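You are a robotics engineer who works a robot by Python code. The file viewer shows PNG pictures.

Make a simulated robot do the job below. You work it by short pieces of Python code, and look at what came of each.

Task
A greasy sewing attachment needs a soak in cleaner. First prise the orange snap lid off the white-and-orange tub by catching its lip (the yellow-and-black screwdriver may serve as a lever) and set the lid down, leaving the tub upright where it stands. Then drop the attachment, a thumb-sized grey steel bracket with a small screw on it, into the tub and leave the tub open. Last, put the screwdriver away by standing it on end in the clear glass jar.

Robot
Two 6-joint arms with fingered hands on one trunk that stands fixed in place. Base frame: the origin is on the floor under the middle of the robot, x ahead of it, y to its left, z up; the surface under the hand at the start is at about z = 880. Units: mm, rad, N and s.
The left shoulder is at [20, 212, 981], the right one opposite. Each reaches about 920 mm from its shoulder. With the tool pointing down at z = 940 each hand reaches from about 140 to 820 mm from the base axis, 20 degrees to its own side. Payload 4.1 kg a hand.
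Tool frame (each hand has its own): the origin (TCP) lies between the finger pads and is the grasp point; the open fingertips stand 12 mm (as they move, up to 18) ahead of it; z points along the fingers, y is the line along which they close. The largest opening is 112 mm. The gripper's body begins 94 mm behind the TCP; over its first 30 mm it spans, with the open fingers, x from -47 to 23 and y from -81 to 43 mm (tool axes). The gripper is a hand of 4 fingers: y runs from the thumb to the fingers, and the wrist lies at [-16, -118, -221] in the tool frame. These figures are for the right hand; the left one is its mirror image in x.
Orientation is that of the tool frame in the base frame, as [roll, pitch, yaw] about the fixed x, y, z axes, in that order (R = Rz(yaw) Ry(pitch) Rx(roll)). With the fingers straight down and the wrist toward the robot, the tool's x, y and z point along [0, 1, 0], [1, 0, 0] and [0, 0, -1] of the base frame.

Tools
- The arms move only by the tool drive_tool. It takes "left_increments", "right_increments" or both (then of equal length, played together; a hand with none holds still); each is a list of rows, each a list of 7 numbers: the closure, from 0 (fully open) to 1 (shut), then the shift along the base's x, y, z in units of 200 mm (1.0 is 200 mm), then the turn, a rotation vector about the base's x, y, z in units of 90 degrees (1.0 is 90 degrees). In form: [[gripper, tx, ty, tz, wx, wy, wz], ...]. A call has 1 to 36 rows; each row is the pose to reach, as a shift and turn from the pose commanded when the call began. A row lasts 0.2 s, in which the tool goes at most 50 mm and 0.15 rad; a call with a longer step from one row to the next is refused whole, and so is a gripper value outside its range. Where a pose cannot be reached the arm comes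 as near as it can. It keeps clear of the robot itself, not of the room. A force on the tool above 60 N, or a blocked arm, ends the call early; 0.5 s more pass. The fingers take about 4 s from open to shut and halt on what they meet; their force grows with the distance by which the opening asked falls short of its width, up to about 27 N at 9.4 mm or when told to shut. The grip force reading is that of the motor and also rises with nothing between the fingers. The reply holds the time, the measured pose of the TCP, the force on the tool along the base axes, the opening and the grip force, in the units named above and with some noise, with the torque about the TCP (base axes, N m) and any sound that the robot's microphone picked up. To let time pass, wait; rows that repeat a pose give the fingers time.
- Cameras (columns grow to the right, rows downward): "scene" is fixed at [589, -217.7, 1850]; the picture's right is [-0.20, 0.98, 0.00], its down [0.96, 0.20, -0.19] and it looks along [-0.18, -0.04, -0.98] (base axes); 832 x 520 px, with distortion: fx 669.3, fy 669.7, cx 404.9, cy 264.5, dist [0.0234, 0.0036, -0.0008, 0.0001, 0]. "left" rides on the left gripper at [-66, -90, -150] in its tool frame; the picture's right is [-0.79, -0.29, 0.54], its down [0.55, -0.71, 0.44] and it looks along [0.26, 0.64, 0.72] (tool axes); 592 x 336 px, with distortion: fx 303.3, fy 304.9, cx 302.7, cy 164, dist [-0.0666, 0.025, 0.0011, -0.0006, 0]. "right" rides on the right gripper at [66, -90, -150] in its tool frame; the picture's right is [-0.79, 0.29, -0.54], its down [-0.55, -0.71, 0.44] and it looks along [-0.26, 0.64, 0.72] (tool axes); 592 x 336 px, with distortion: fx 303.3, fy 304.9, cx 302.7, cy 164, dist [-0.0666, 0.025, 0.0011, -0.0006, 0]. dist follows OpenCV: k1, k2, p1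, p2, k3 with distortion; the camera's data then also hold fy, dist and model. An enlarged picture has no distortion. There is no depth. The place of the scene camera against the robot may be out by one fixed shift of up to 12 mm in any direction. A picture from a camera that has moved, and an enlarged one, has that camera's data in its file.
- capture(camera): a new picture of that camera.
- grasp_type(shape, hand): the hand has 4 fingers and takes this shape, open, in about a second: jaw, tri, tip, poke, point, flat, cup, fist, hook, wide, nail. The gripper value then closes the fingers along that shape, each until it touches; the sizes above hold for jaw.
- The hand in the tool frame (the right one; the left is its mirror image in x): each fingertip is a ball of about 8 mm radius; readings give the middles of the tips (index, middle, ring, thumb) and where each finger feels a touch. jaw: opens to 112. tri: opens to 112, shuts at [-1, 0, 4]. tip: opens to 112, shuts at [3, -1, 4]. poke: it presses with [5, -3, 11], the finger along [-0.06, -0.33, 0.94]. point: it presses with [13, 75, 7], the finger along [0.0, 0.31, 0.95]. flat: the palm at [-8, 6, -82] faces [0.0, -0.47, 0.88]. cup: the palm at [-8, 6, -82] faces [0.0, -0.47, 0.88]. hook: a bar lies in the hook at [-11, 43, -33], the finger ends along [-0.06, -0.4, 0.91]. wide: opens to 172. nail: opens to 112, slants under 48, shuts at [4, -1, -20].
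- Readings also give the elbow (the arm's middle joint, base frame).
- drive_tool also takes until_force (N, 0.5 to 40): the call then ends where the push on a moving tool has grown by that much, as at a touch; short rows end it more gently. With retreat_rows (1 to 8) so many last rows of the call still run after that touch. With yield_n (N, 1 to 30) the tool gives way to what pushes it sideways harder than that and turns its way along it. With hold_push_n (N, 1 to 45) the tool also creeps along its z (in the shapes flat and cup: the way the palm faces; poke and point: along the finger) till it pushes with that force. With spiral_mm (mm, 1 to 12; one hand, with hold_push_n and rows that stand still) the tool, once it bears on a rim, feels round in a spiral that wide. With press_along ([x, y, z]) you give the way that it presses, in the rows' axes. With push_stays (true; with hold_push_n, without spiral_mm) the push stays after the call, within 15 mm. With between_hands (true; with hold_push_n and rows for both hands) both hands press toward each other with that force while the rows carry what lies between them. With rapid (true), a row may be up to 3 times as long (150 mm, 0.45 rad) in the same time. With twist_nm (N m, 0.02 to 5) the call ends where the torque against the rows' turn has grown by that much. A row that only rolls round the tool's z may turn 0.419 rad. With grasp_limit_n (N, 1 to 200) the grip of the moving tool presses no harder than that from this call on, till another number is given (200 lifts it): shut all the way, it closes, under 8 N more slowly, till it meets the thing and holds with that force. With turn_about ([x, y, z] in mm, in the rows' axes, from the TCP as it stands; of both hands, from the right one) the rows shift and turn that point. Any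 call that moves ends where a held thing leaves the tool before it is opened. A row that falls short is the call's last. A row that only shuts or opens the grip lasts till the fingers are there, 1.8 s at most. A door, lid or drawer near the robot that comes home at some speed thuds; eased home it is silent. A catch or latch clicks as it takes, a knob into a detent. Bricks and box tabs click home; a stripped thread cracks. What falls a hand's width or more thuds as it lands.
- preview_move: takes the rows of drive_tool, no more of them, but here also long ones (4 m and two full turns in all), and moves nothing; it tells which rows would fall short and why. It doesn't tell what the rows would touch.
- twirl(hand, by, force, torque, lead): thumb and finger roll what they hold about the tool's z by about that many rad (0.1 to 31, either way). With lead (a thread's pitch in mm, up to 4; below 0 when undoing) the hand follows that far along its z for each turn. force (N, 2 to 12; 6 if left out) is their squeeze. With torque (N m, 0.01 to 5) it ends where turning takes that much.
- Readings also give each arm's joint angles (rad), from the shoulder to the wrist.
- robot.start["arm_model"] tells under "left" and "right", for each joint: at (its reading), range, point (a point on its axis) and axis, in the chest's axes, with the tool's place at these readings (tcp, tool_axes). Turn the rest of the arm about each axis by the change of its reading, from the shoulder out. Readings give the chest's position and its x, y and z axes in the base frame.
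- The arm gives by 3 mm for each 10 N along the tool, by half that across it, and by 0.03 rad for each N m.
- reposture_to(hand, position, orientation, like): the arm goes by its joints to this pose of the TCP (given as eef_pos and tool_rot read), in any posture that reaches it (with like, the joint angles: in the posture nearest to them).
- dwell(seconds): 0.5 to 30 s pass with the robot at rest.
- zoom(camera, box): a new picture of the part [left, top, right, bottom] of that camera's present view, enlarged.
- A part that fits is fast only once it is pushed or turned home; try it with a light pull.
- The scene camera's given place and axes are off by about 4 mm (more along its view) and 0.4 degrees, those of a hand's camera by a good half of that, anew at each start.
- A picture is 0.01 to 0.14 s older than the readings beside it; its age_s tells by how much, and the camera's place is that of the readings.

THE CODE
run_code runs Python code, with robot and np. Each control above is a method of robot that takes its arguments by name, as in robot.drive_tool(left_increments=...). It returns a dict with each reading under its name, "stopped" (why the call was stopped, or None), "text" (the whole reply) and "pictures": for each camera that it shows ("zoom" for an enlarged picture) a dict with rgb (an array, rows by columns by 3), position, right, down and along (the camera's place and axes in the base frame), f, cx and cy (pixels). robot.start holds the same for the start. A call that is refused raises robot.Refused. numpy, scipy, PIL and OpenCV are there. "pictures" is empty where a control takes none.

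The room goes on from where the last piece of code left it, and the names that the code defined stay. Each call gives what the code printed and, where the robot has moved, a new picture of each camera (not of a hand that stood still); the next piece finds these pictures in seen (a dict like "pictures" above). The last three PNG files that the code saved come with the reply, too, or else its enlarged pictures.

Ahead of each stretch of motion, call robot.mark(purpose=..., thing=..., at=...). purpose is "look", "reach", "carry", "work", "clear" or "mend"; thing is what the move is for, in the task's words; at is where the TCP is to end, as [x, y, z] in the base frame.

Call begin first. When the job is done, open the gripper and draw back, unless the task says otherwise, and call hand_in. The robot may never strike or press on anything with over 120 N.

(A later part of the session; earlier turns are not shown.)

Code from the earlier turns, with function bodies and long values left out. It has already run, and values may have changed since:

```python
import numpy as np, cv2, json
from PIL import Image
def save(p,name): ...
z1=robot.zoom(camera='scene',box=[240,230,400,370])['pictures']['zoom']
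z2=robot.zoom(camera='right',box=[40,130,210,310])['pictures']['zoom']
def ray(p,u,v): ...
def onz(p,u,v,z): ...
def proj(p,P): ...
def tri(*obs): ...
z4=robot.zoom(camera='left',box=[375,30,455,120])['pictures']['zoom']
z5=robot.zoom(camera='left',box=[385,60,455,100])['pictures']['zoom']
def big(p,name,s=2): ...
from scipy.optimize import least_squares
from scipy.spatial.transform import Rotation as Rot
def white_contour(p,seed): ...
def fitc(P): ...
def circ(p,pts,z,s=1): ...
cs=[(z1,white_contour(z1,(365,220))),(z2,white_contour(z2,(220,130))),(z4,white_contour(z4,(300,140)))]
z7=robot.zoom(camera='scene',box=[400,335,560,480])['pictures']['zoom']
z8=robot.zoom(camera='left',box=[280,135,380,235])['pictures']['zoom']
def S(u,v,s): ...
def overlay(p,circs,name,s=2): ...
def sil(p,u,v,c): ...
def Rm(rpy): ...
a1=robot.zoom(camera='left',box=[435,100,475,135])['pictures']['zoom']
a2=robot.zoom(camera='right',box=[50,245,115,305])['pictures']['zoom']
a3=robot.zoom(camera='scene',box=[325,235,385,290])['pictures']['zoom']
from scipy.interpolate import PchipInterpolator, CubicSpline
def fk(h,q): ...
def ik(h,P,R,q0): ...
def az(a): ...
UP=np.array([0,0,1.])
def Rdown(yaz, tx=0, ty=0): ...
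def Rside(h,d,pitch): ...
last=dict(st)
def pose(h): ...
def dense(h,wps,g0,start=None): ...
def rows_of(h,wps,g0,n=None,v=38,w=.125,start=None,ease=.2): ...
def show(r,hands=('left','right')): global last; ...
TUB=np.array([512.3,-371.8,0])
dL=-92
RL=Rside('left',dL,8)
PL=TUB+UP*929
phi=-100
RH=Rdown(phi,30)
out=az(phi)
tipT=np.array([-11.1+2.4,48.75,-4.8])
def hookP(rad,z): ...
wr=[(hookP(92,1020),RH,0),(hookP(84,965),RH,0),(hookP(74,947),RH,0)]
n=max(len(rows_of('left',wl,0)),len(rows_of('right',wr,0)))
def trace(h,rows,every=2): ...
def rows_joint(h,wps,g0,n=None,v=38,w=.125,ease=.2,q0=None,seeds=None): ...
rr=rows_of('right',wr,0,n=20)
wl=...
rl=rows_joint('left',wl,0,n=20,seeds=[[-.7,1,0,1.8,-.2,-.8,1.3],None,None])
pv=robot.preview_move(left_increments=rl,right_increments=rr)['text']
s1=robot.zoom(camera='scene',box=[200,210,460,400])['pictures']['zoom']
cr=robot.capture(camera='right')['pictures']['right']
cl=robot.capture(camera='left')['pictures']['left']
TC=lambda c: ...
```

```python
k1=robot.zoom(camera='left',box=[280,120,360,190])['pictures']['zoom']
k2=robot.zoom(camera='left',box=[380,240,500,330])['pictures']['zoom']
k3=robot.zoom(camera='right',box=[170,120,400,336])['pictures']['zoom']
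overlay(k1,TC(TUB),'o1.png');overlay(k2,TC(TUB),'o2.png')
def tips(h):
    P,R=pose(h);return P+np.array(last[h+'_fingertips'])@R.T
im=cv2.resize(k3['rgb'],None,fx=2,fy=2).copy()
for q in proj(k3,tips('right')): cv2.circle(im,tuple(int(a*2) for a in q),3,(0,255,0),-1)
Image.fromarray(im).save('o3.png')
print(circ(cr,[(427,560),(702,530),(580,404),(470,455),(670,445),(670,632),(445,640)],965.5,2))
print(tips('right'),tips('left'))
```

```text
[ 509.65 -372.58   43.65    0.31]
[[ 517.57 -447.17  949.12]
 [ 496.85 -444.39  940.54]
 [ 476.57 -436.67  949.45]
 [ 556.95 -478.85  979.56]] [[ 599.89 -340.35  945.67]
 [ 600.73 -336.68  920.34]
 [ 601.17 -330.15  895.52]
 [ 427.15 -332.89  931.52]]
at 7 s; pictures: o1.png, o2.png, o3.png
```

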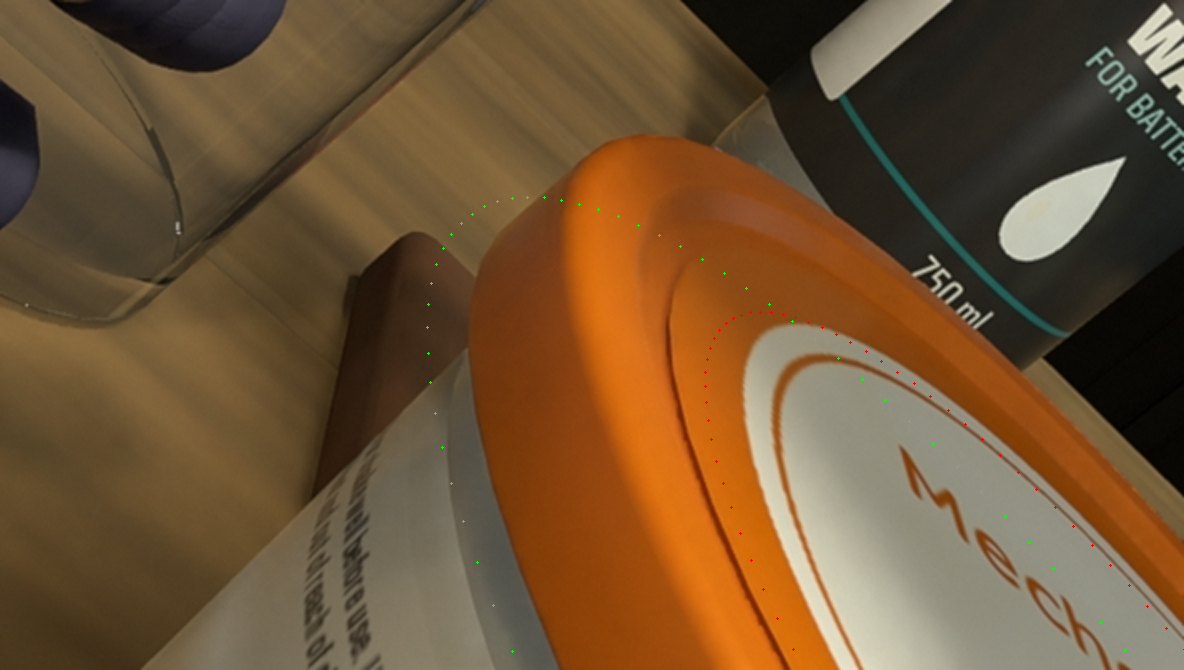

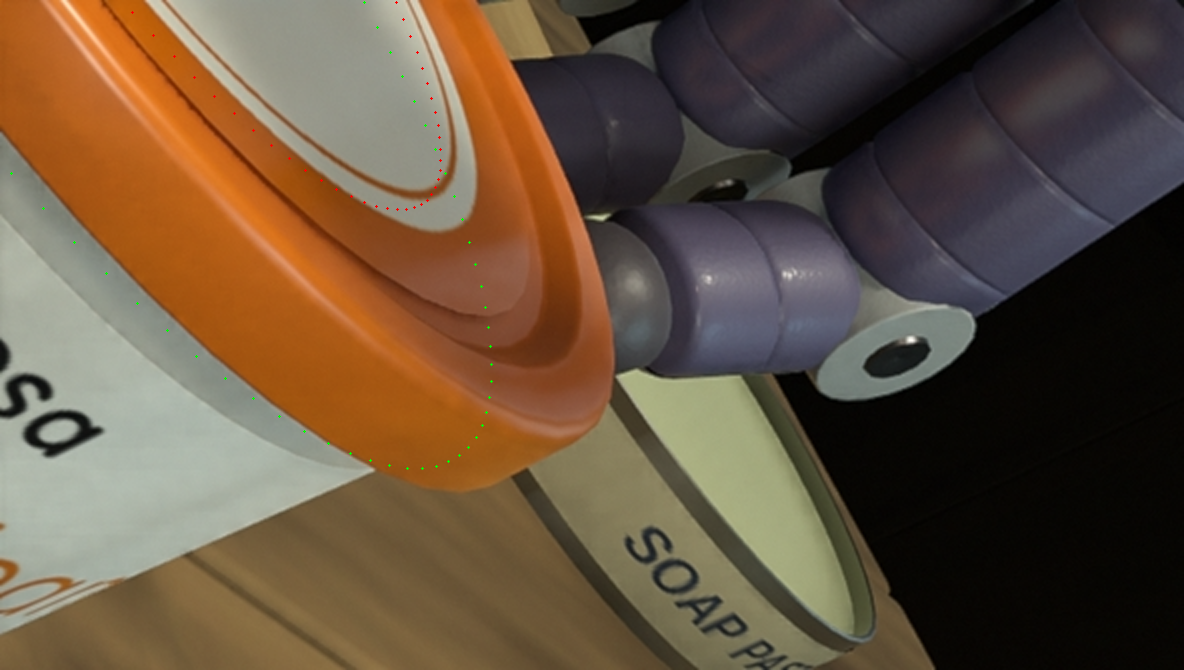

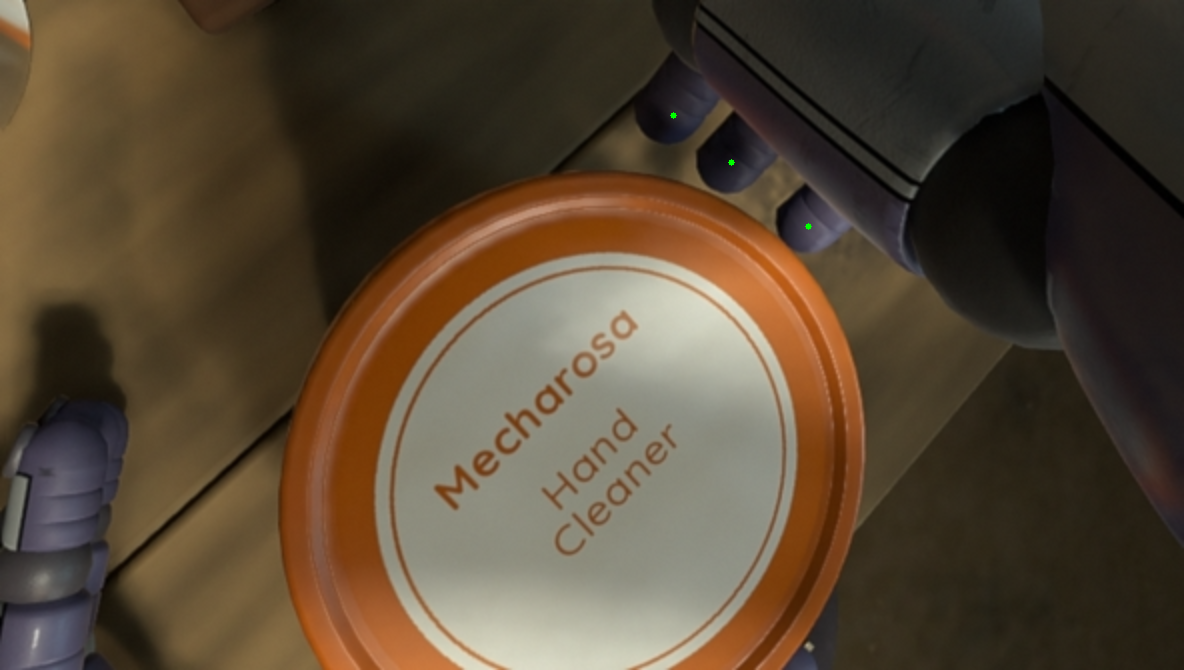

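```python
def corr(p,e):
    # e: 3 shift (camera axes, mm) + 3 turn (camera axes, rad)
    B=np.c_[p['right'],p['down'],p['along']];q=dict(p)
    q['position']=np.array(p['position'])+B@e[:3];B2=B@Rot.from_rotvec(e[3:]).as_matrix()
    q['right'],q['down'],q['along']=B2.T;return q
Sx=lambda L,s:[S(u,v,s) for u,v in L]
disc=[('s',z1,cs[0][1][::40]),('r',z2,cs[1][1][::25]),('l',z4,cs[2][1][::30]),
 ('r',k3,Sx([(375,505),(610,252),(798,450),(690,660),(465,662),(440,338),(745,315),(772,560)],2)),
 ('l',k1,Sx([(743,390),(800,323),(900,356),(1100,524),(762,510),(820,660)],2)),('l',k2,Sx([(438,231),(476,180),(412,5),(300,160),(188,5)],2))]
pts={'A':[('s',a3,(265,360)),('r',a2,S(801,148,2)),('l',a1,S(479,143,2))],
'B':[('s',a3,(368,426)),('r',a2,S(619,97,2)),('l',a1,S(324,280,2))],
'C':[('s',a3,(542,163)),('r',a2,S(355,546,2)),('l',a1,S(714,535,2))],
'D':[('s',a3,(437,99)),('r',a2,S(556,591,2)),('l',a1,S(881,393,2))],
'tip':[('s',z7,S(870,66,1.5)),('l',z8,S(726,613,2))],
'hole':[('s',z7,S(364,640,1.5)),('l',z8,S(462,79,2))]}
tR=tips('right');tL=tips('left')
known=[('r',k3,S(668,110,2),tR[0]),('r',k3,S(726,162,2),tR[1]),('r',k3,S(806,224,2),tR[2]),('s',s1,S(570,696,1.5),tL[0]),('s',s1,S(709,202,1.5),tL[3]),('s',s1,S(313,387,1.5),tR[0]),('l',cl,S(558,234,2),tL[0]),('l',cl,S(506,271,2),tL[1]),('l',cl,S(453,307,2),tL[2]),('r',k3,S(60,455,2),tL[0])]
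names=list(pts)
def res(x):
    E={'s':x[0:6],'r':x[6:12],'l':x[12:18]};c=x[18:22];out_=[]
    out_+=list(E['s']/np.r_[7,7,8,.007,.007,.007])+list(E['r']/np.r_[2,2,3,.004,.004,.004])+list(E['l']/np.r_[2,2,3,.004,.004,.004])
    for k,p,L in disc:
        q=corr(p,E[k])
        for u,v in L:
            out_.append((np.linalg.norm(onz(q,u,v,c[2])[:2]-c[:2])-c[3])/1.0)
    def pe(k,p,uv,X,s):
        o,d=ray(corr(p,E[k]),*uv);return list(np.cross(X-o,d)/s)
    for i,nm in enumerate(names):
        for k,p,uv in pts[nm]: out_+=pe(k,p,uv,x[22+3*i:25+3*i],.6)
    for k,p,uv,X in known: out_+=pe(k,p,uv,X,1.2)
    return np.array(out_)
x0=np.r_[np.zeros(18),511,-372,966,42,np.concatenate([tri(*[(p,*uv) for k,p,uv in pts[n_]])[0] for n_ in names])]
sol=least_squares(res,x0,x_scale=np.r_[np.tile([1,1,1,.002,.002,.002],3),np.ones(len(x0)-18)]);x=sol.x
E={'s':x[0:6],'r':x[6:12],'l':x[12:18]}
for k in E: print(k,E[k][:3],np.degrees(E[k][3:]))
print('disc',x[18:22],'rms',np.sqrt(np.mean(sol.fun**2)))
for i,nm in enumerate(names): print(nm,x[22+3*i:25+3*i])
c=x[18:20]
# lip's lower edge in the left camera's close views
def lipres(y):
    o=[]
    for p,L in [(k1,[(497,235),(471,310),(485,450),(555,665)]),(k2,[(0,133),(190,338),(375,469),(460,490)]),(z5,[(280,521),(600,438),(900,190),(76,482)])]:
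        for uv in L: o.append(np.linalg.norm(onz(corr(p,E['l']),*S(*uv,2),y[0])[:2]-c)-y[1])
    return o
s=least_squares(lipres,[958,58]);print('lip z,r',s.x,s.fun)
for p,uv in [(k1,(468,350)),(k1,(145,668)),(k2,(375,470)),(k2,(0,632))]: print(sil(corr(p,E['l']),*S(*uv,2),c))
```

```text
s [-2.67  0.48 -0.4 ] [ 0.01 -0.13  0.22]
r [0.93 1.22 0.4 ] [ 0.01 -0.06 -0.05]
l [ 3.33  0.95 -0.43] [ 0.33 -0.09 -0.24]
disc [ 509.56 -373.05  969.97   41.81] rms 0.6135972159219012
A [ 442.24 -352.55  880.58]
B [ 449.26 -334.36  880.45]
C [ 402.93 -316.61  880.52]
D [ 396.05 -334.9   880.14]
tip [494.32 -66.1  884.26]
hole [ 664.58 -171.1   910.67]
lip z,r [962.11  57.7 ] [-0.56 -0.8  -0.83 -0.2   0.18  0.6   0.76  1.05 -0.04 -0.06 -0.17  0.09]
(52.7, 954.5)
(50.6, 920.8)
(54.8, 955.0)
(52.6, 919.3)
at 7 s; pictures: none, as the robot has not moved
```

```python
TUB=np.array([509.6,-373,0]);PL=TUB+UP*930-az(dL)*1
robot.mark(purpose='reach',thing='white-and-orange tub',at=PL.round().tolist())
rl=rows_of('left',[(PL,RL,0.26)],0.08,n=4)
for g in (.31,.35,.39,.43,.47,.52,.52): rl.append([g]+rl[-1][1:])
r=show(robot.drive_tool(left_increments=rl),('left',))
print(tips('left'),np.linalg.norm(tips('left')[:,:2]-TUB[:2],axis=1))
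s1=robot.zoom(camera='scene',box=[200,210,460,400])['pictures']['zoom'];overlay(corr(s1,E['s']),[(TUB[0],TUB[1],969.5,41.8)],'s1.png',1.5)
```

```text
clock: 10.8
left_eef_pos: [509.9, -369.7, 929.8]
left_tool_rot: [-3.128, 1.431, 1.541]
left_ft_force: [0.6, 0.6, 0.7]
left_mean force: [-0.16, 1.05, -0.01]
left_torque: [0.04, 0.06, -0.12]
left_width: 101.1
left_finger_force: 26.7
left_shape: wide
left_fingertips: [[-12.5, 59.0, 4.5], [11.4, 56.4, 4.2], [33.8, 54.7, 0.2], [0.5, -57.9, 3.9]]
left_touch: [[-11.7, 48.5, -16.3], [11.8, 51.5, 6.4], [32.8, 47.4, 1.3], [-0.2, -52.0, 2.8]]
left_joint angles: [-0.826, 1.215, 0.0, 1.587, -0.105, -0.836, 1.311]
left_elbow: [268.0, -5.9, 1161.2]
left joints allow a turn about the tool's z of: [1.92, -0.698]
[[ 568.6  -378.44  941.44]
 [ 566.11 -374.71  917.82]
 [ 564.68 -367.56  896.2 ]
 [ 451.89 -370.98  928.87]] [59.25 56.54 55.35 57.75]
at 11 s; pictures: scene, left, s1.png
```

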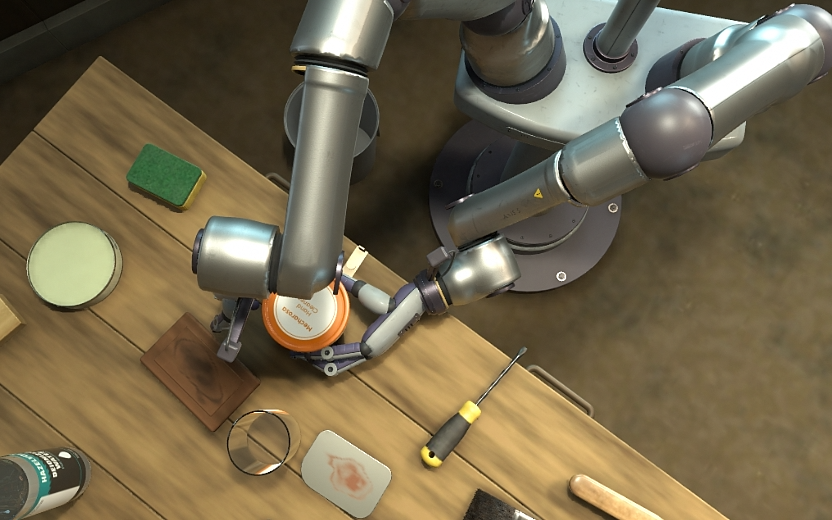

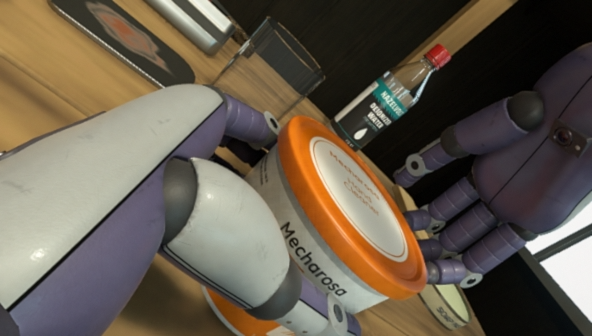

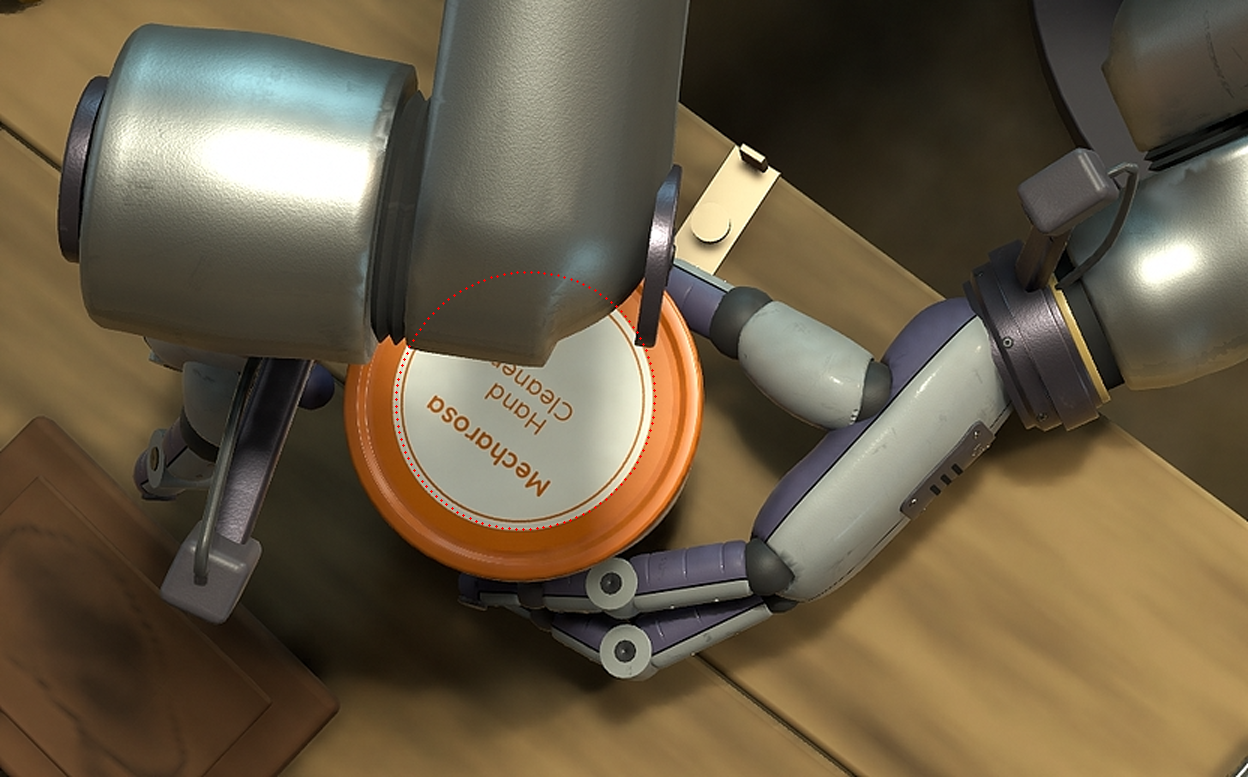

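```python
TUB=np.array([509.7,-373.7,0]);t=tips('right')
s=least_squares(lambda d:[np.linalg.norm(t[i,:2]+d-TUB[:2])-59.0 for i in (0,2)],-12*out[:2]);d=np.r_[s.x,1.0]
print(d,np.linalg.norm((t+d)[:,:2]-TUB[:2],axis=1))
fr=[.25,.6,.85,1,1,1]
rr=[[0,*(d*f/200),0,0,0] for f in fr];rl=[[.52,0,0,-3*f/200,0,0,0] for f in fr]
robot.mark(purpose='reach',thing='lip of the orange snap lid',at=(pose('right')[0]+d).round().tolist())
r=show(robot.drive_tool(left_increments=rl,right_increments=rr))
def rz(P): P=np.atleast_2d(P);return np.c_[np.linalg.norm(P[:,:2]-TUB[:2],axis=1),P[:,2]]
print(rz(tips('right')))
```

```text
[-1.07 14.96  1.  ] [ 59.    57.52  59.   101.42]
clock: 12.4
left_eef_pos: [510.3, -369.7, 929.3]
left_tool_rot: [3.122, 1.432, 1.508]
left_ft_force: [-1.8, 4.0, 4.7]
left_mean force: [-1.77, 3.72, 5.53]
left_torque: [0.13, 0.0, -0.05]
left_width: 100.6
left_finger_force: 27.3
left_shape: wide
left_fingertips: [[-11.9, 58.4, 5.0], [11.0, 55.9, 5.2], [32.6, 52.7, 0.7], [-0.8, -59.5, 3.4]]
left_touch: [[-11.9, 49.1, -15.9], [9.7, 51.3, 5.7], [33.2, 48.3, 1.7], [-1.1, -52.9, 2.6]]
left_joint angles: [-0.826, 1.216, 0.0, 1.585, -0.105, -0.84, 1.307]
left_elbow: [266.0, -2.9, 1160.1]
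right_eef_pos: [513.3, -387.3, 969.8]
right_tool_rot: [-2.621, -0.001, -0.174]
right_ft_force: [0.1, -2.8, -0.4]
right_mean force: [0.41, -2.78, -0.4]
right_torque: [-0.03, -0.02, 0.05]
right_width: 39.9
right_finger_force: 0.0
right_shape: hook
right_fingertips: [[10.7, 47.1, -6.5], [-11.3, 52.0, 0.2], [-32.0, 43.4, -6.0], [54.5, 52.4, -45.8]]
right_touch: [[9.3, 41.0, -3.9], [-11.1, 46.7, 2.3], -, -]
right_joint angles: [0.068, 0.449, 0.0, 1.473, -0.503, 1.251, 1.852]
right_elbow: [212.4, -336.5, 1277.0]
left joints allow a turn about the tool's z of: [1.92, -0.698]
right joints allow a turn about the tool's z of: [0.698, -1.047]
[[ 59.24 952.02]
 [ 58.03 943.75]
 [ 59.44 953.39]
 [101.04 983.52]]
at 12 s; pictures: scene, right
```

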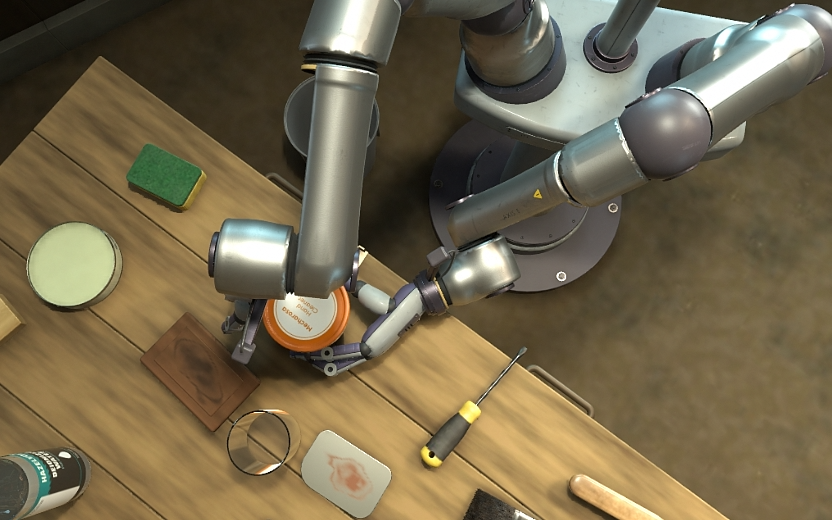

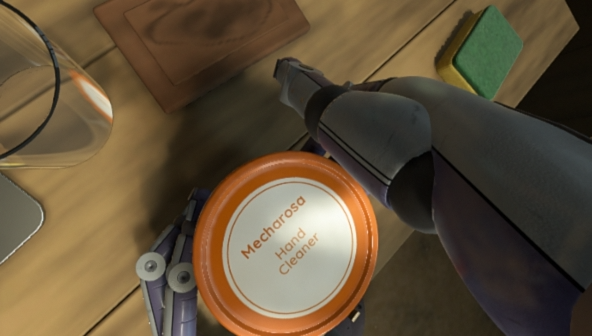

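```python
robot.mark(purpose='work',thing='orange snap lid: prise its lip up',at=(pose('right')[0]-out*4+UP*22).round().tolist())
def pry(up,inw,ldown=0,n=5):
    d=UP*up-out*inw;fr=list(np.arange(1,n+1)/n)
    rr=[[0,*(d*f/200),0,0,0] for f in fr];rl=[[.52,0,0,-ldown*f/200,0,0,0] for f in fr]
    r=show(robot.drive_tool(left_increments=rl,right_increments=rr))
    print(rz(tips('right')))
    k=robot.zoom(camera='left',box=[250,100,520,330])['pictures']['zoom'];big(k,'k.png',2)
    return r
r=pry(9,3,3)
```

```text
clock: 13.9
left_eef_pos: [510.9, -368.6, 930.5]
left_tool_rot: [3.094, 1.437, 1.483]
left_ft_force: [-1.0, 4.8, 8.7]
left_torque: [0.05, 0.07, -0.08]
left_width: 100.5
left_finger_force: 27.3
left_shape: wide
left_fingertips: [[-11.9, 58.4, 5.0], [11.0, 55.9, 5.2], [33.3, 52.9, 0.2], [-0.8, -59.5, 3.4]]
left_touch: [[-12.9, 49.1, -16.3], [10.1, 51.1, 6.5], [33.3, 47.2, 1.0], [-2.9, -49.5, -16.3]]
left_joint angles: [-0.824, 1.218, 0.0, 1.588, -0.105, -0.85, 1.309]
left_elbow: [266.0, -2.9, 1160.1]
right_eef_pos: [513.6, -385.4, 975.8]
right_tool_rot: [-2.62, 0.0, -0.174]
right_ft_force: [0.8, -6.8, -5.5]
right_torque: [0.05, -0.06, 0.07]
right_width: 39.9
right_finger_force: 0.1
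right_shape: hook
right_fingertips: [[11.2, 46.6, -8.5], [-11.3, 52.0, 0.2], [-32.3, 44.1, -5.5], [54.5, 52.4, -45.8]]
right_touch: [[8.8, 42.3, -7.7], [-11.0, 46.9, 2.6], -, -]
right_joint angles: [0.059, 0.445, 0.0, 1.457, -0.496, 1.271, 1.847]
right_elbow: [214.5, -332.8, 1275.8]
left joints allow a turn about the tool's z of: [1.92, -0.698]
right joints allow a turn about the tool's z of: [0.698, -1.047]
[[ 58.05 959.95]
 [ 56.1  949.72]
 [ 58.18 958.6 ]
 [ 99.5  989.4 ]]
at 14 s; pictures: scene, right, k.png
```

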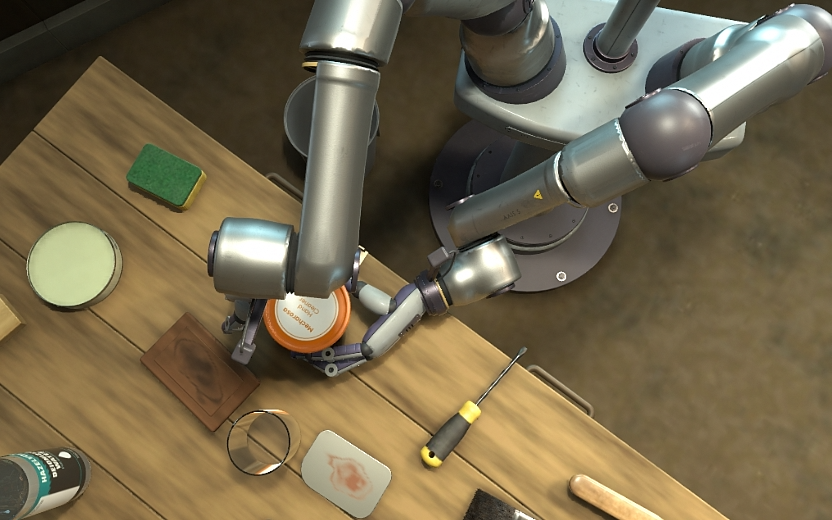

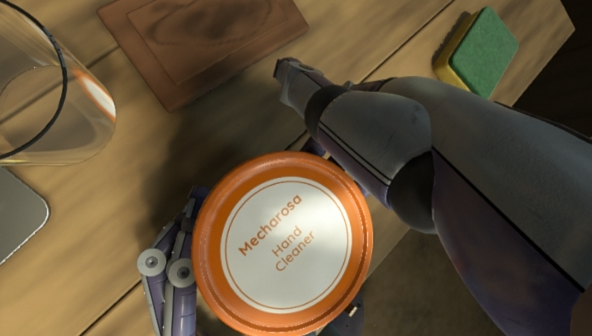

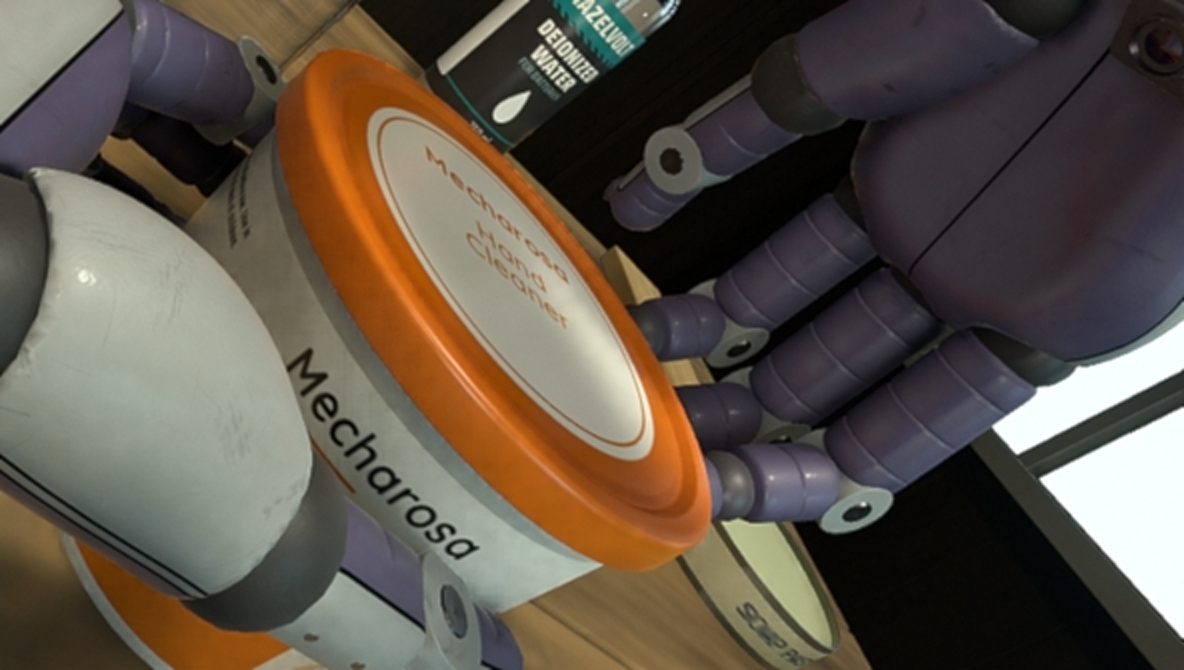

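```python
robot.mark(purpose='work',thing='white-and-orange tub: hold it down',at=[510,-370,927])
r=show(robot.drive_tool(left_increments=[[.52,0,0,0,0,0,0]]*5,hold_push_n=22,press_along=[0,0,-1],push_stays=True))
print(rz(tips('right')),rz(tips('left')))
k=robot.zoom(camera='left',box=[250,100,520,330])['pictures']['zoom'];big(k,'k.png',2)
s1=robot.zoom(camera='scene',box=[200,210,460,400])['pictures']['zoom'];overlay(corr(s1,E['s']),[(TUB[0],TUB[1],969.5,41.8)],'s1.png',1.5)
```

```text
clock: 15.2
left_eef_pos: [511.7, -368.4, 927.7]
left_tool_rot: [2.971, 1.44, 1.358]
left_ft_force: [-1.8, 6.6, 19.1]
left_mean force: [-1.24, 6.62, 17.64]
left_still pressing with: 22
left_torque: [0.14, -0.3, -0.18]
left_width: 100.3
left_finger_force: 27.1
left_shape: wide
left_fingertips: [[-11.1, 58.5, 5.1], [11.2, 54.8, 4.0], [33.1, 52.5, 0.3], [-5.3, -59.2, 4.0]]
left_touch: [[-11.3, 48.7, -15.7], [9.8, 50.0, 5.3], [31.6, 46.5, 1.8], [-5.1, -52.8, 3.2]]
left_joint angles: [-0.817, 1.229, 0.0, 1.588, -0.117, -0.874, 1.302]
left_elbow: [270.8, -6.2, 1156.6]
right_eef_pos: [513.7, -385.6, 976.0]
right_tool_rot: [-2.62, -0.001, -0.173]
right_ft_force: [1.0, -9.8, -6.8]
right_mean force: [1.02, -8.84, -6.91]
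right_torque: [0.08, -0.08, 0.13]
right_width: 39.9
right_finger_force: 0.0
right_shape: hook
right_fingertips: [[10.9, 46.3, -8.0], [-11.3, 52.0, 0.2], [-33.2, 44.9, -5.7], [54.5, 52.4, -45.8]]
right_touch: [[9.9, 42.4, -9.1], [-11.0, 46.4, 1.5], -, -]
right_joint angles: [0.061, 0.445, 0.0, 1.456, -0.496, 1.271, 1.845]
right_elbow: [212.8, -330.7, 1277.2]
left joints allow a turn about the tool's z of: [1.92, -0.698]
[[ 57.7  959.88]
 [ 56.27 949.91]
 [ 59.39 958.54]
 [ 99.72 989.66]] [[ 60.03 939.34]
 [ 56.88 917.29]
 [ 55.77 896.01]
 [ 57.53 931.13]]
at 15 s; pictures: scene, k.png, s1.png
```

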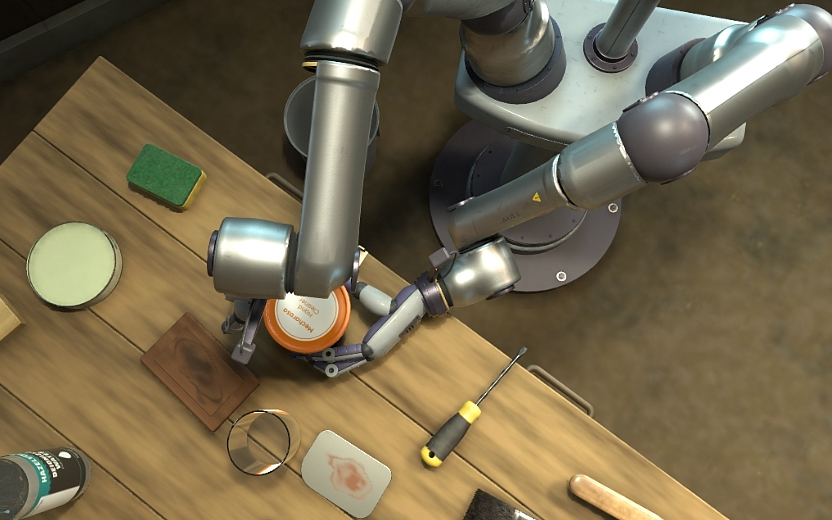

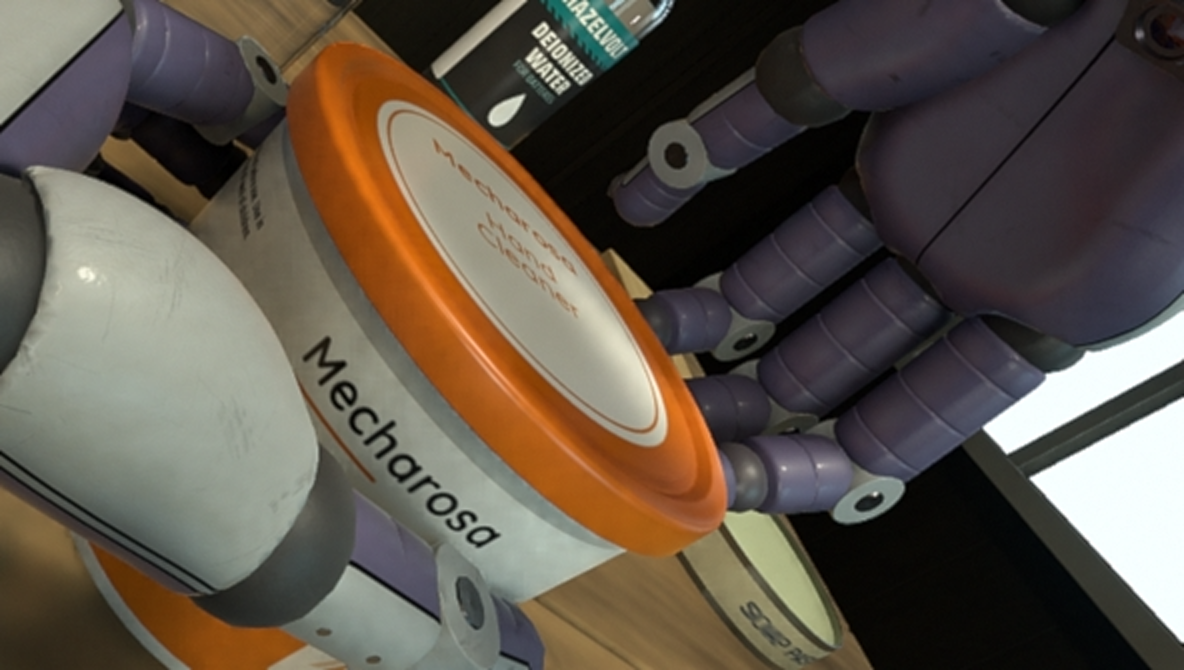

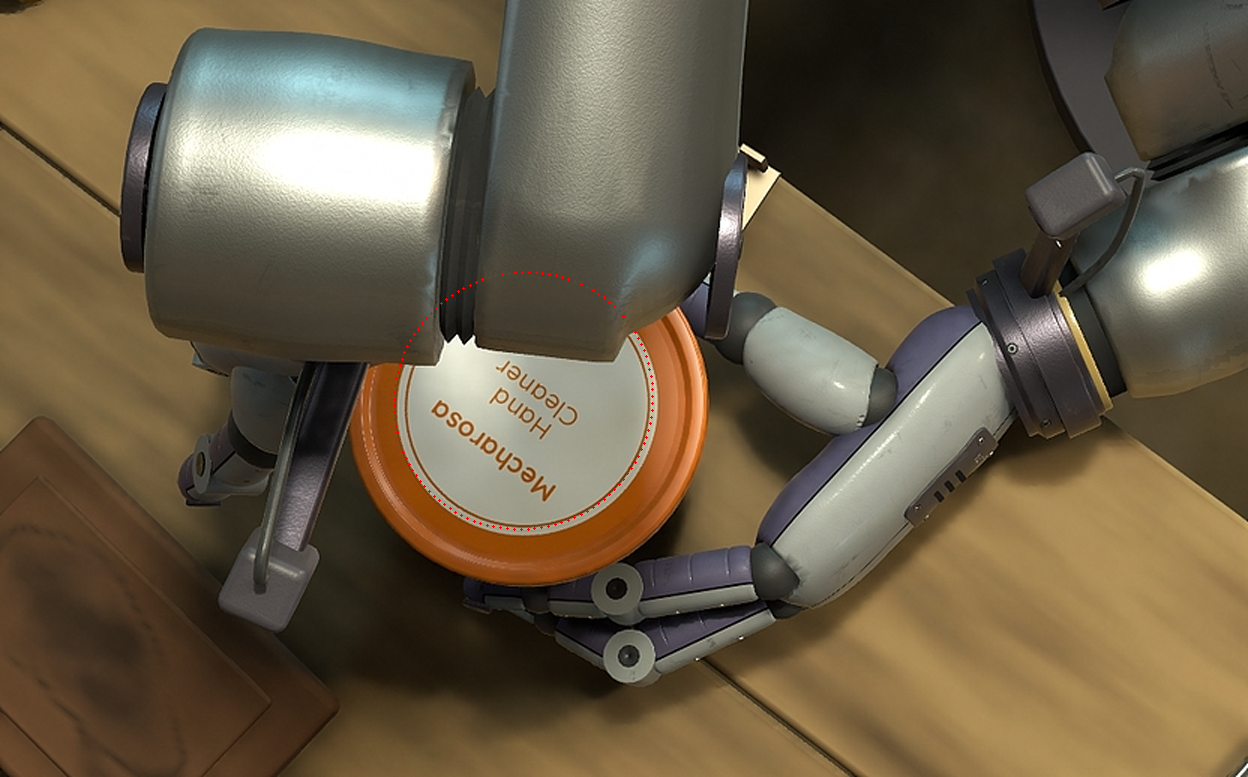

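```python
robot.mark(purpose='work',thing='orange snap lid: prise its lip up',at=(pose('right')[0]-out*2+UP*15).round().tolist())
def pry(up,inw,n=5):
    d=UP*up-out*inw;fr=list(np.arange(1,n+1)/n)
    r=show(robot.drive_tool(right_increments=[[0,*(d*f/200),0,0,0] for f in fr]))
    print(rz(tips('right')),rz(tips('left')))
    k=robot.zoom(camera='left',box=[250,100,520,330])['pictures']['zoom'];big(k,'k.png',2)
    s1=robot.zoom(camera='scene',box=[200,210,460,400])['pictures']['zoom'];overlay(corr(s1,E['s']),[(TUB[0],TUB[1],969.5,41.8)],'s1.png',1.5)
    return r
r=pry(8,1)
```

```text
clock: 16.5
left_eef_pos: [513.0, -366.4, 926.2]
left_tool_rot: [2.975, 1.443, 1.366]
left_ft_force: [-0.5, 8.6, 21.3]
left_still pressing with: 22
left_torque: [0.08, -0.26, -0.16]
left_width: 100.2
left_finger_force: 26.4
left_shape: wide
left_fingertips: [[-11.1, 58.5, 5.1], [11.2, 54.8, 4.0], [33.3, 51.8, -0.5], [-6.9, -58.4, 3.9]]
left_touch: [[-11.4, 48.9, -15.9], [9.5, 50.2, 4.6], [32.5, 46.0, 2.5], [-6.5, -53.4, 3.2]]
left_joint angles: [-0.815, 1.23, 0.0, 1.59, -0.115, -0.881, 1.304]
left_elbow: [266.1, -2.0, 1155.2]
right_eef_pos: [513.7, -384.9, 982.1]
right_tool_rot: [-2.62, 0.0, -0.172]
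right_ft_force: [-0.1, -10.3, -7.1]
right_torque: [0.08, -0.04, 0.09]
right_width: 39.8
right_finger_force: 0.1
right_shape: hook
right_fingertips: [[10.9, 46.3, -8.0], [-10.9, 50.3, -1.0], [-33.2, 44.9, -5.7], [54.5, 52.4, -45.8]]
right_touch: [[8.7, 41.2, -5.5], [-11.2, 46.3, 2.8], -, -]
right_joint angles: [0.052, 0.442, 0.0, 1.438, -0.494, 1.295, 1.841]
right_elbow: [211.0, -330.8, 1281.0]
right joints allow a turn about the tool's z of: [0.698, -1.222]
heard: pop
[[ 57.   965.97]
 [ 54.69 957.9 ]
 [ 58.86 964.67]
 [ 99.1  995.7 ]] [[ 61.28 937.8 ]
 [ 58.25 915.75]
 [ 56.8  894.33]
 [ 55.58 931.32]]
at 17 s; pictures: scene, right, k.png, s1.png
```

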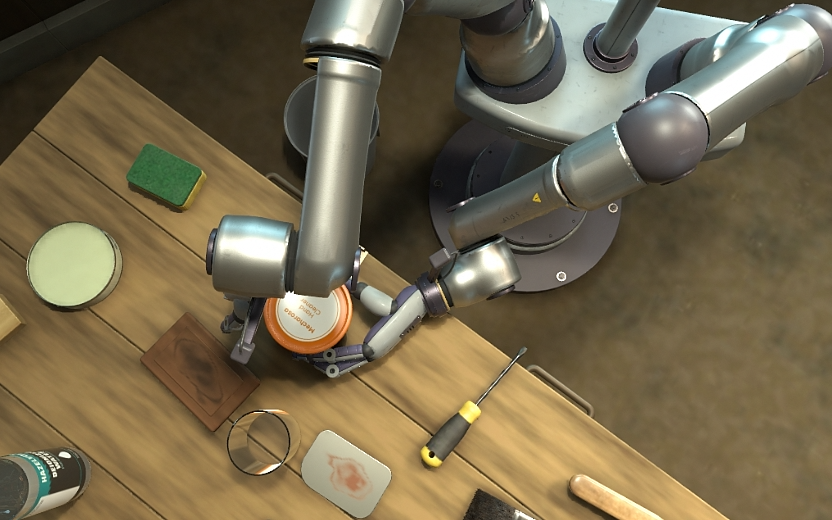

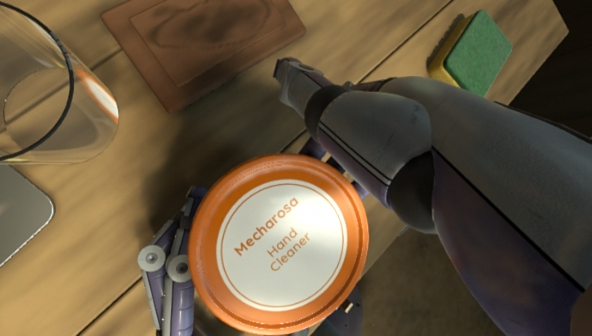

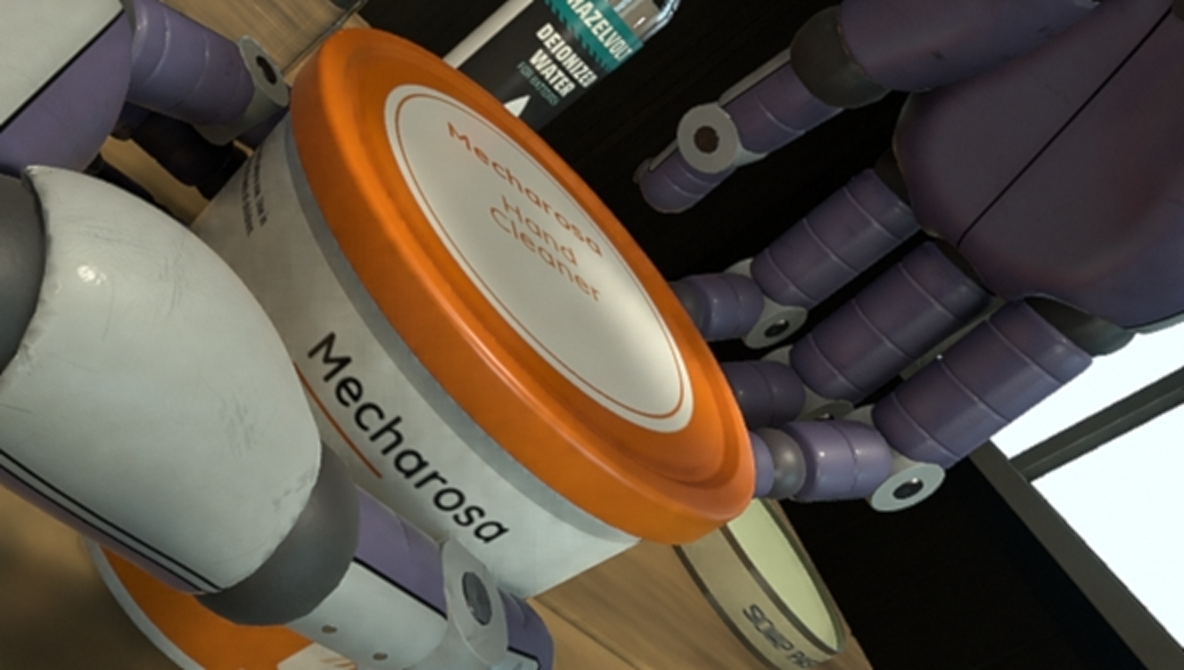

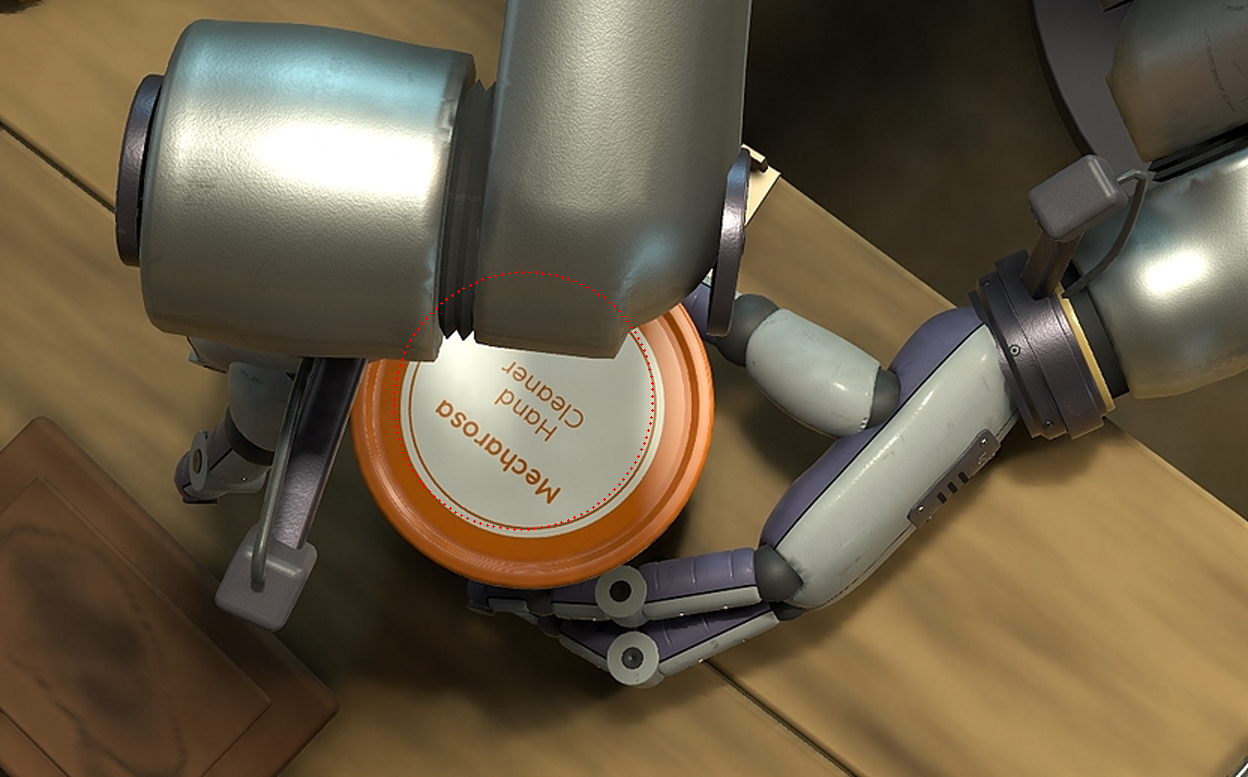

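```python
d=out*16+UP*3
robot.mark(purpose='clear',thing='lip of the orange snap lid',at=(pose('right')[0]+d).round().tolist())
fr=[.15,.4,.75,1]
r=show(robot.drive_tool(right_increments=[[0,*(d*f/200),0,0,0] for f in fr],left_increments=[[.52,0,0,f/200,0,0,0] for f in (0,1,3,5)]))
print(rz(tips('right')),rz(tips('left')))
k=robot.zoom(camera='left',box=[250,100,520,330])['pictures']['zoom'];big(k,'k.png',2)
s1=robot.zoom(camera='scene',box=[200,210,460,400])['pictures']['zoom'];overlay(corr(s1,E['s']),[(TUB[0],TUB[1],969.5,41.8)],'s1.png',1.5)
```

```text
clock: 17.8
left_eef_pos: [510.6, -369.1, 926.5]
left_tool_rot: [3.032, 1.437, 1.423]
left_ft_force: [-2.2, 4.6, 11.8]
left_torque: [0.15, -0.27, -0.02]
left_width: 100.0
left_finger_force: 26.8
left_shape: wide
left_fingertips: [[-11.1, 58.5, 5.1], [11.1, 55.3, 4.4], [32.5, 52.8, -0.2], [-4.9, -58.6, 4.1]]
left_touch: [[-12.0, 48.7, -14.8], [9.9, 50.1, 4.4], [31.6, 48.1, 1.0], [-5.8, -53.4, 3.4]]
left_joint angles: [-0.82, 1.232, 0.0, 1.583, -0.103, -0.866, 1.299]
left_elbow: [268.7, -5.6, 1156.4]
right_eef_pos: [511.3, -397.6, 987.4]
right_tool_rot: [-2.617, -0.001, -0.174]
right_ft_force: [-0.1, -0.4, 0.2]
right_torque: [-0.01, 0.0, 0.03]
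right_width: 38.6
right_finger_force: 0.1
right_shape: hook
right_fingertips: [[10.9, 46.3, -8.0], [-11.8, 43.0, -0.7], [-33.2, 44.9, -5.7], [54.5, 52.4, -45.8]]
right_joint angles: [0.075, 0.438, 0.0, 1.41, -0.489, 1.311, 1.806]
right_elbow: [211.1, -334.6, 1277.0]
left joints allow a turn about the tool's z of: [1.92, -0.698]
right joints allow a turn about the tool's z of: [0.698, -3.142]
[[  69.37  971.15]
 [  61.13  966.46]
 [  70.55  969.81]
 [ 109.57 1000.85]] [[ 59.09 937.68]
 [ 56.21 915.72]
 [ 54.75 895.09]
 [ 57.94 929.96]]
at 18 s; pictures: scene, right, k.png, s1.png
```

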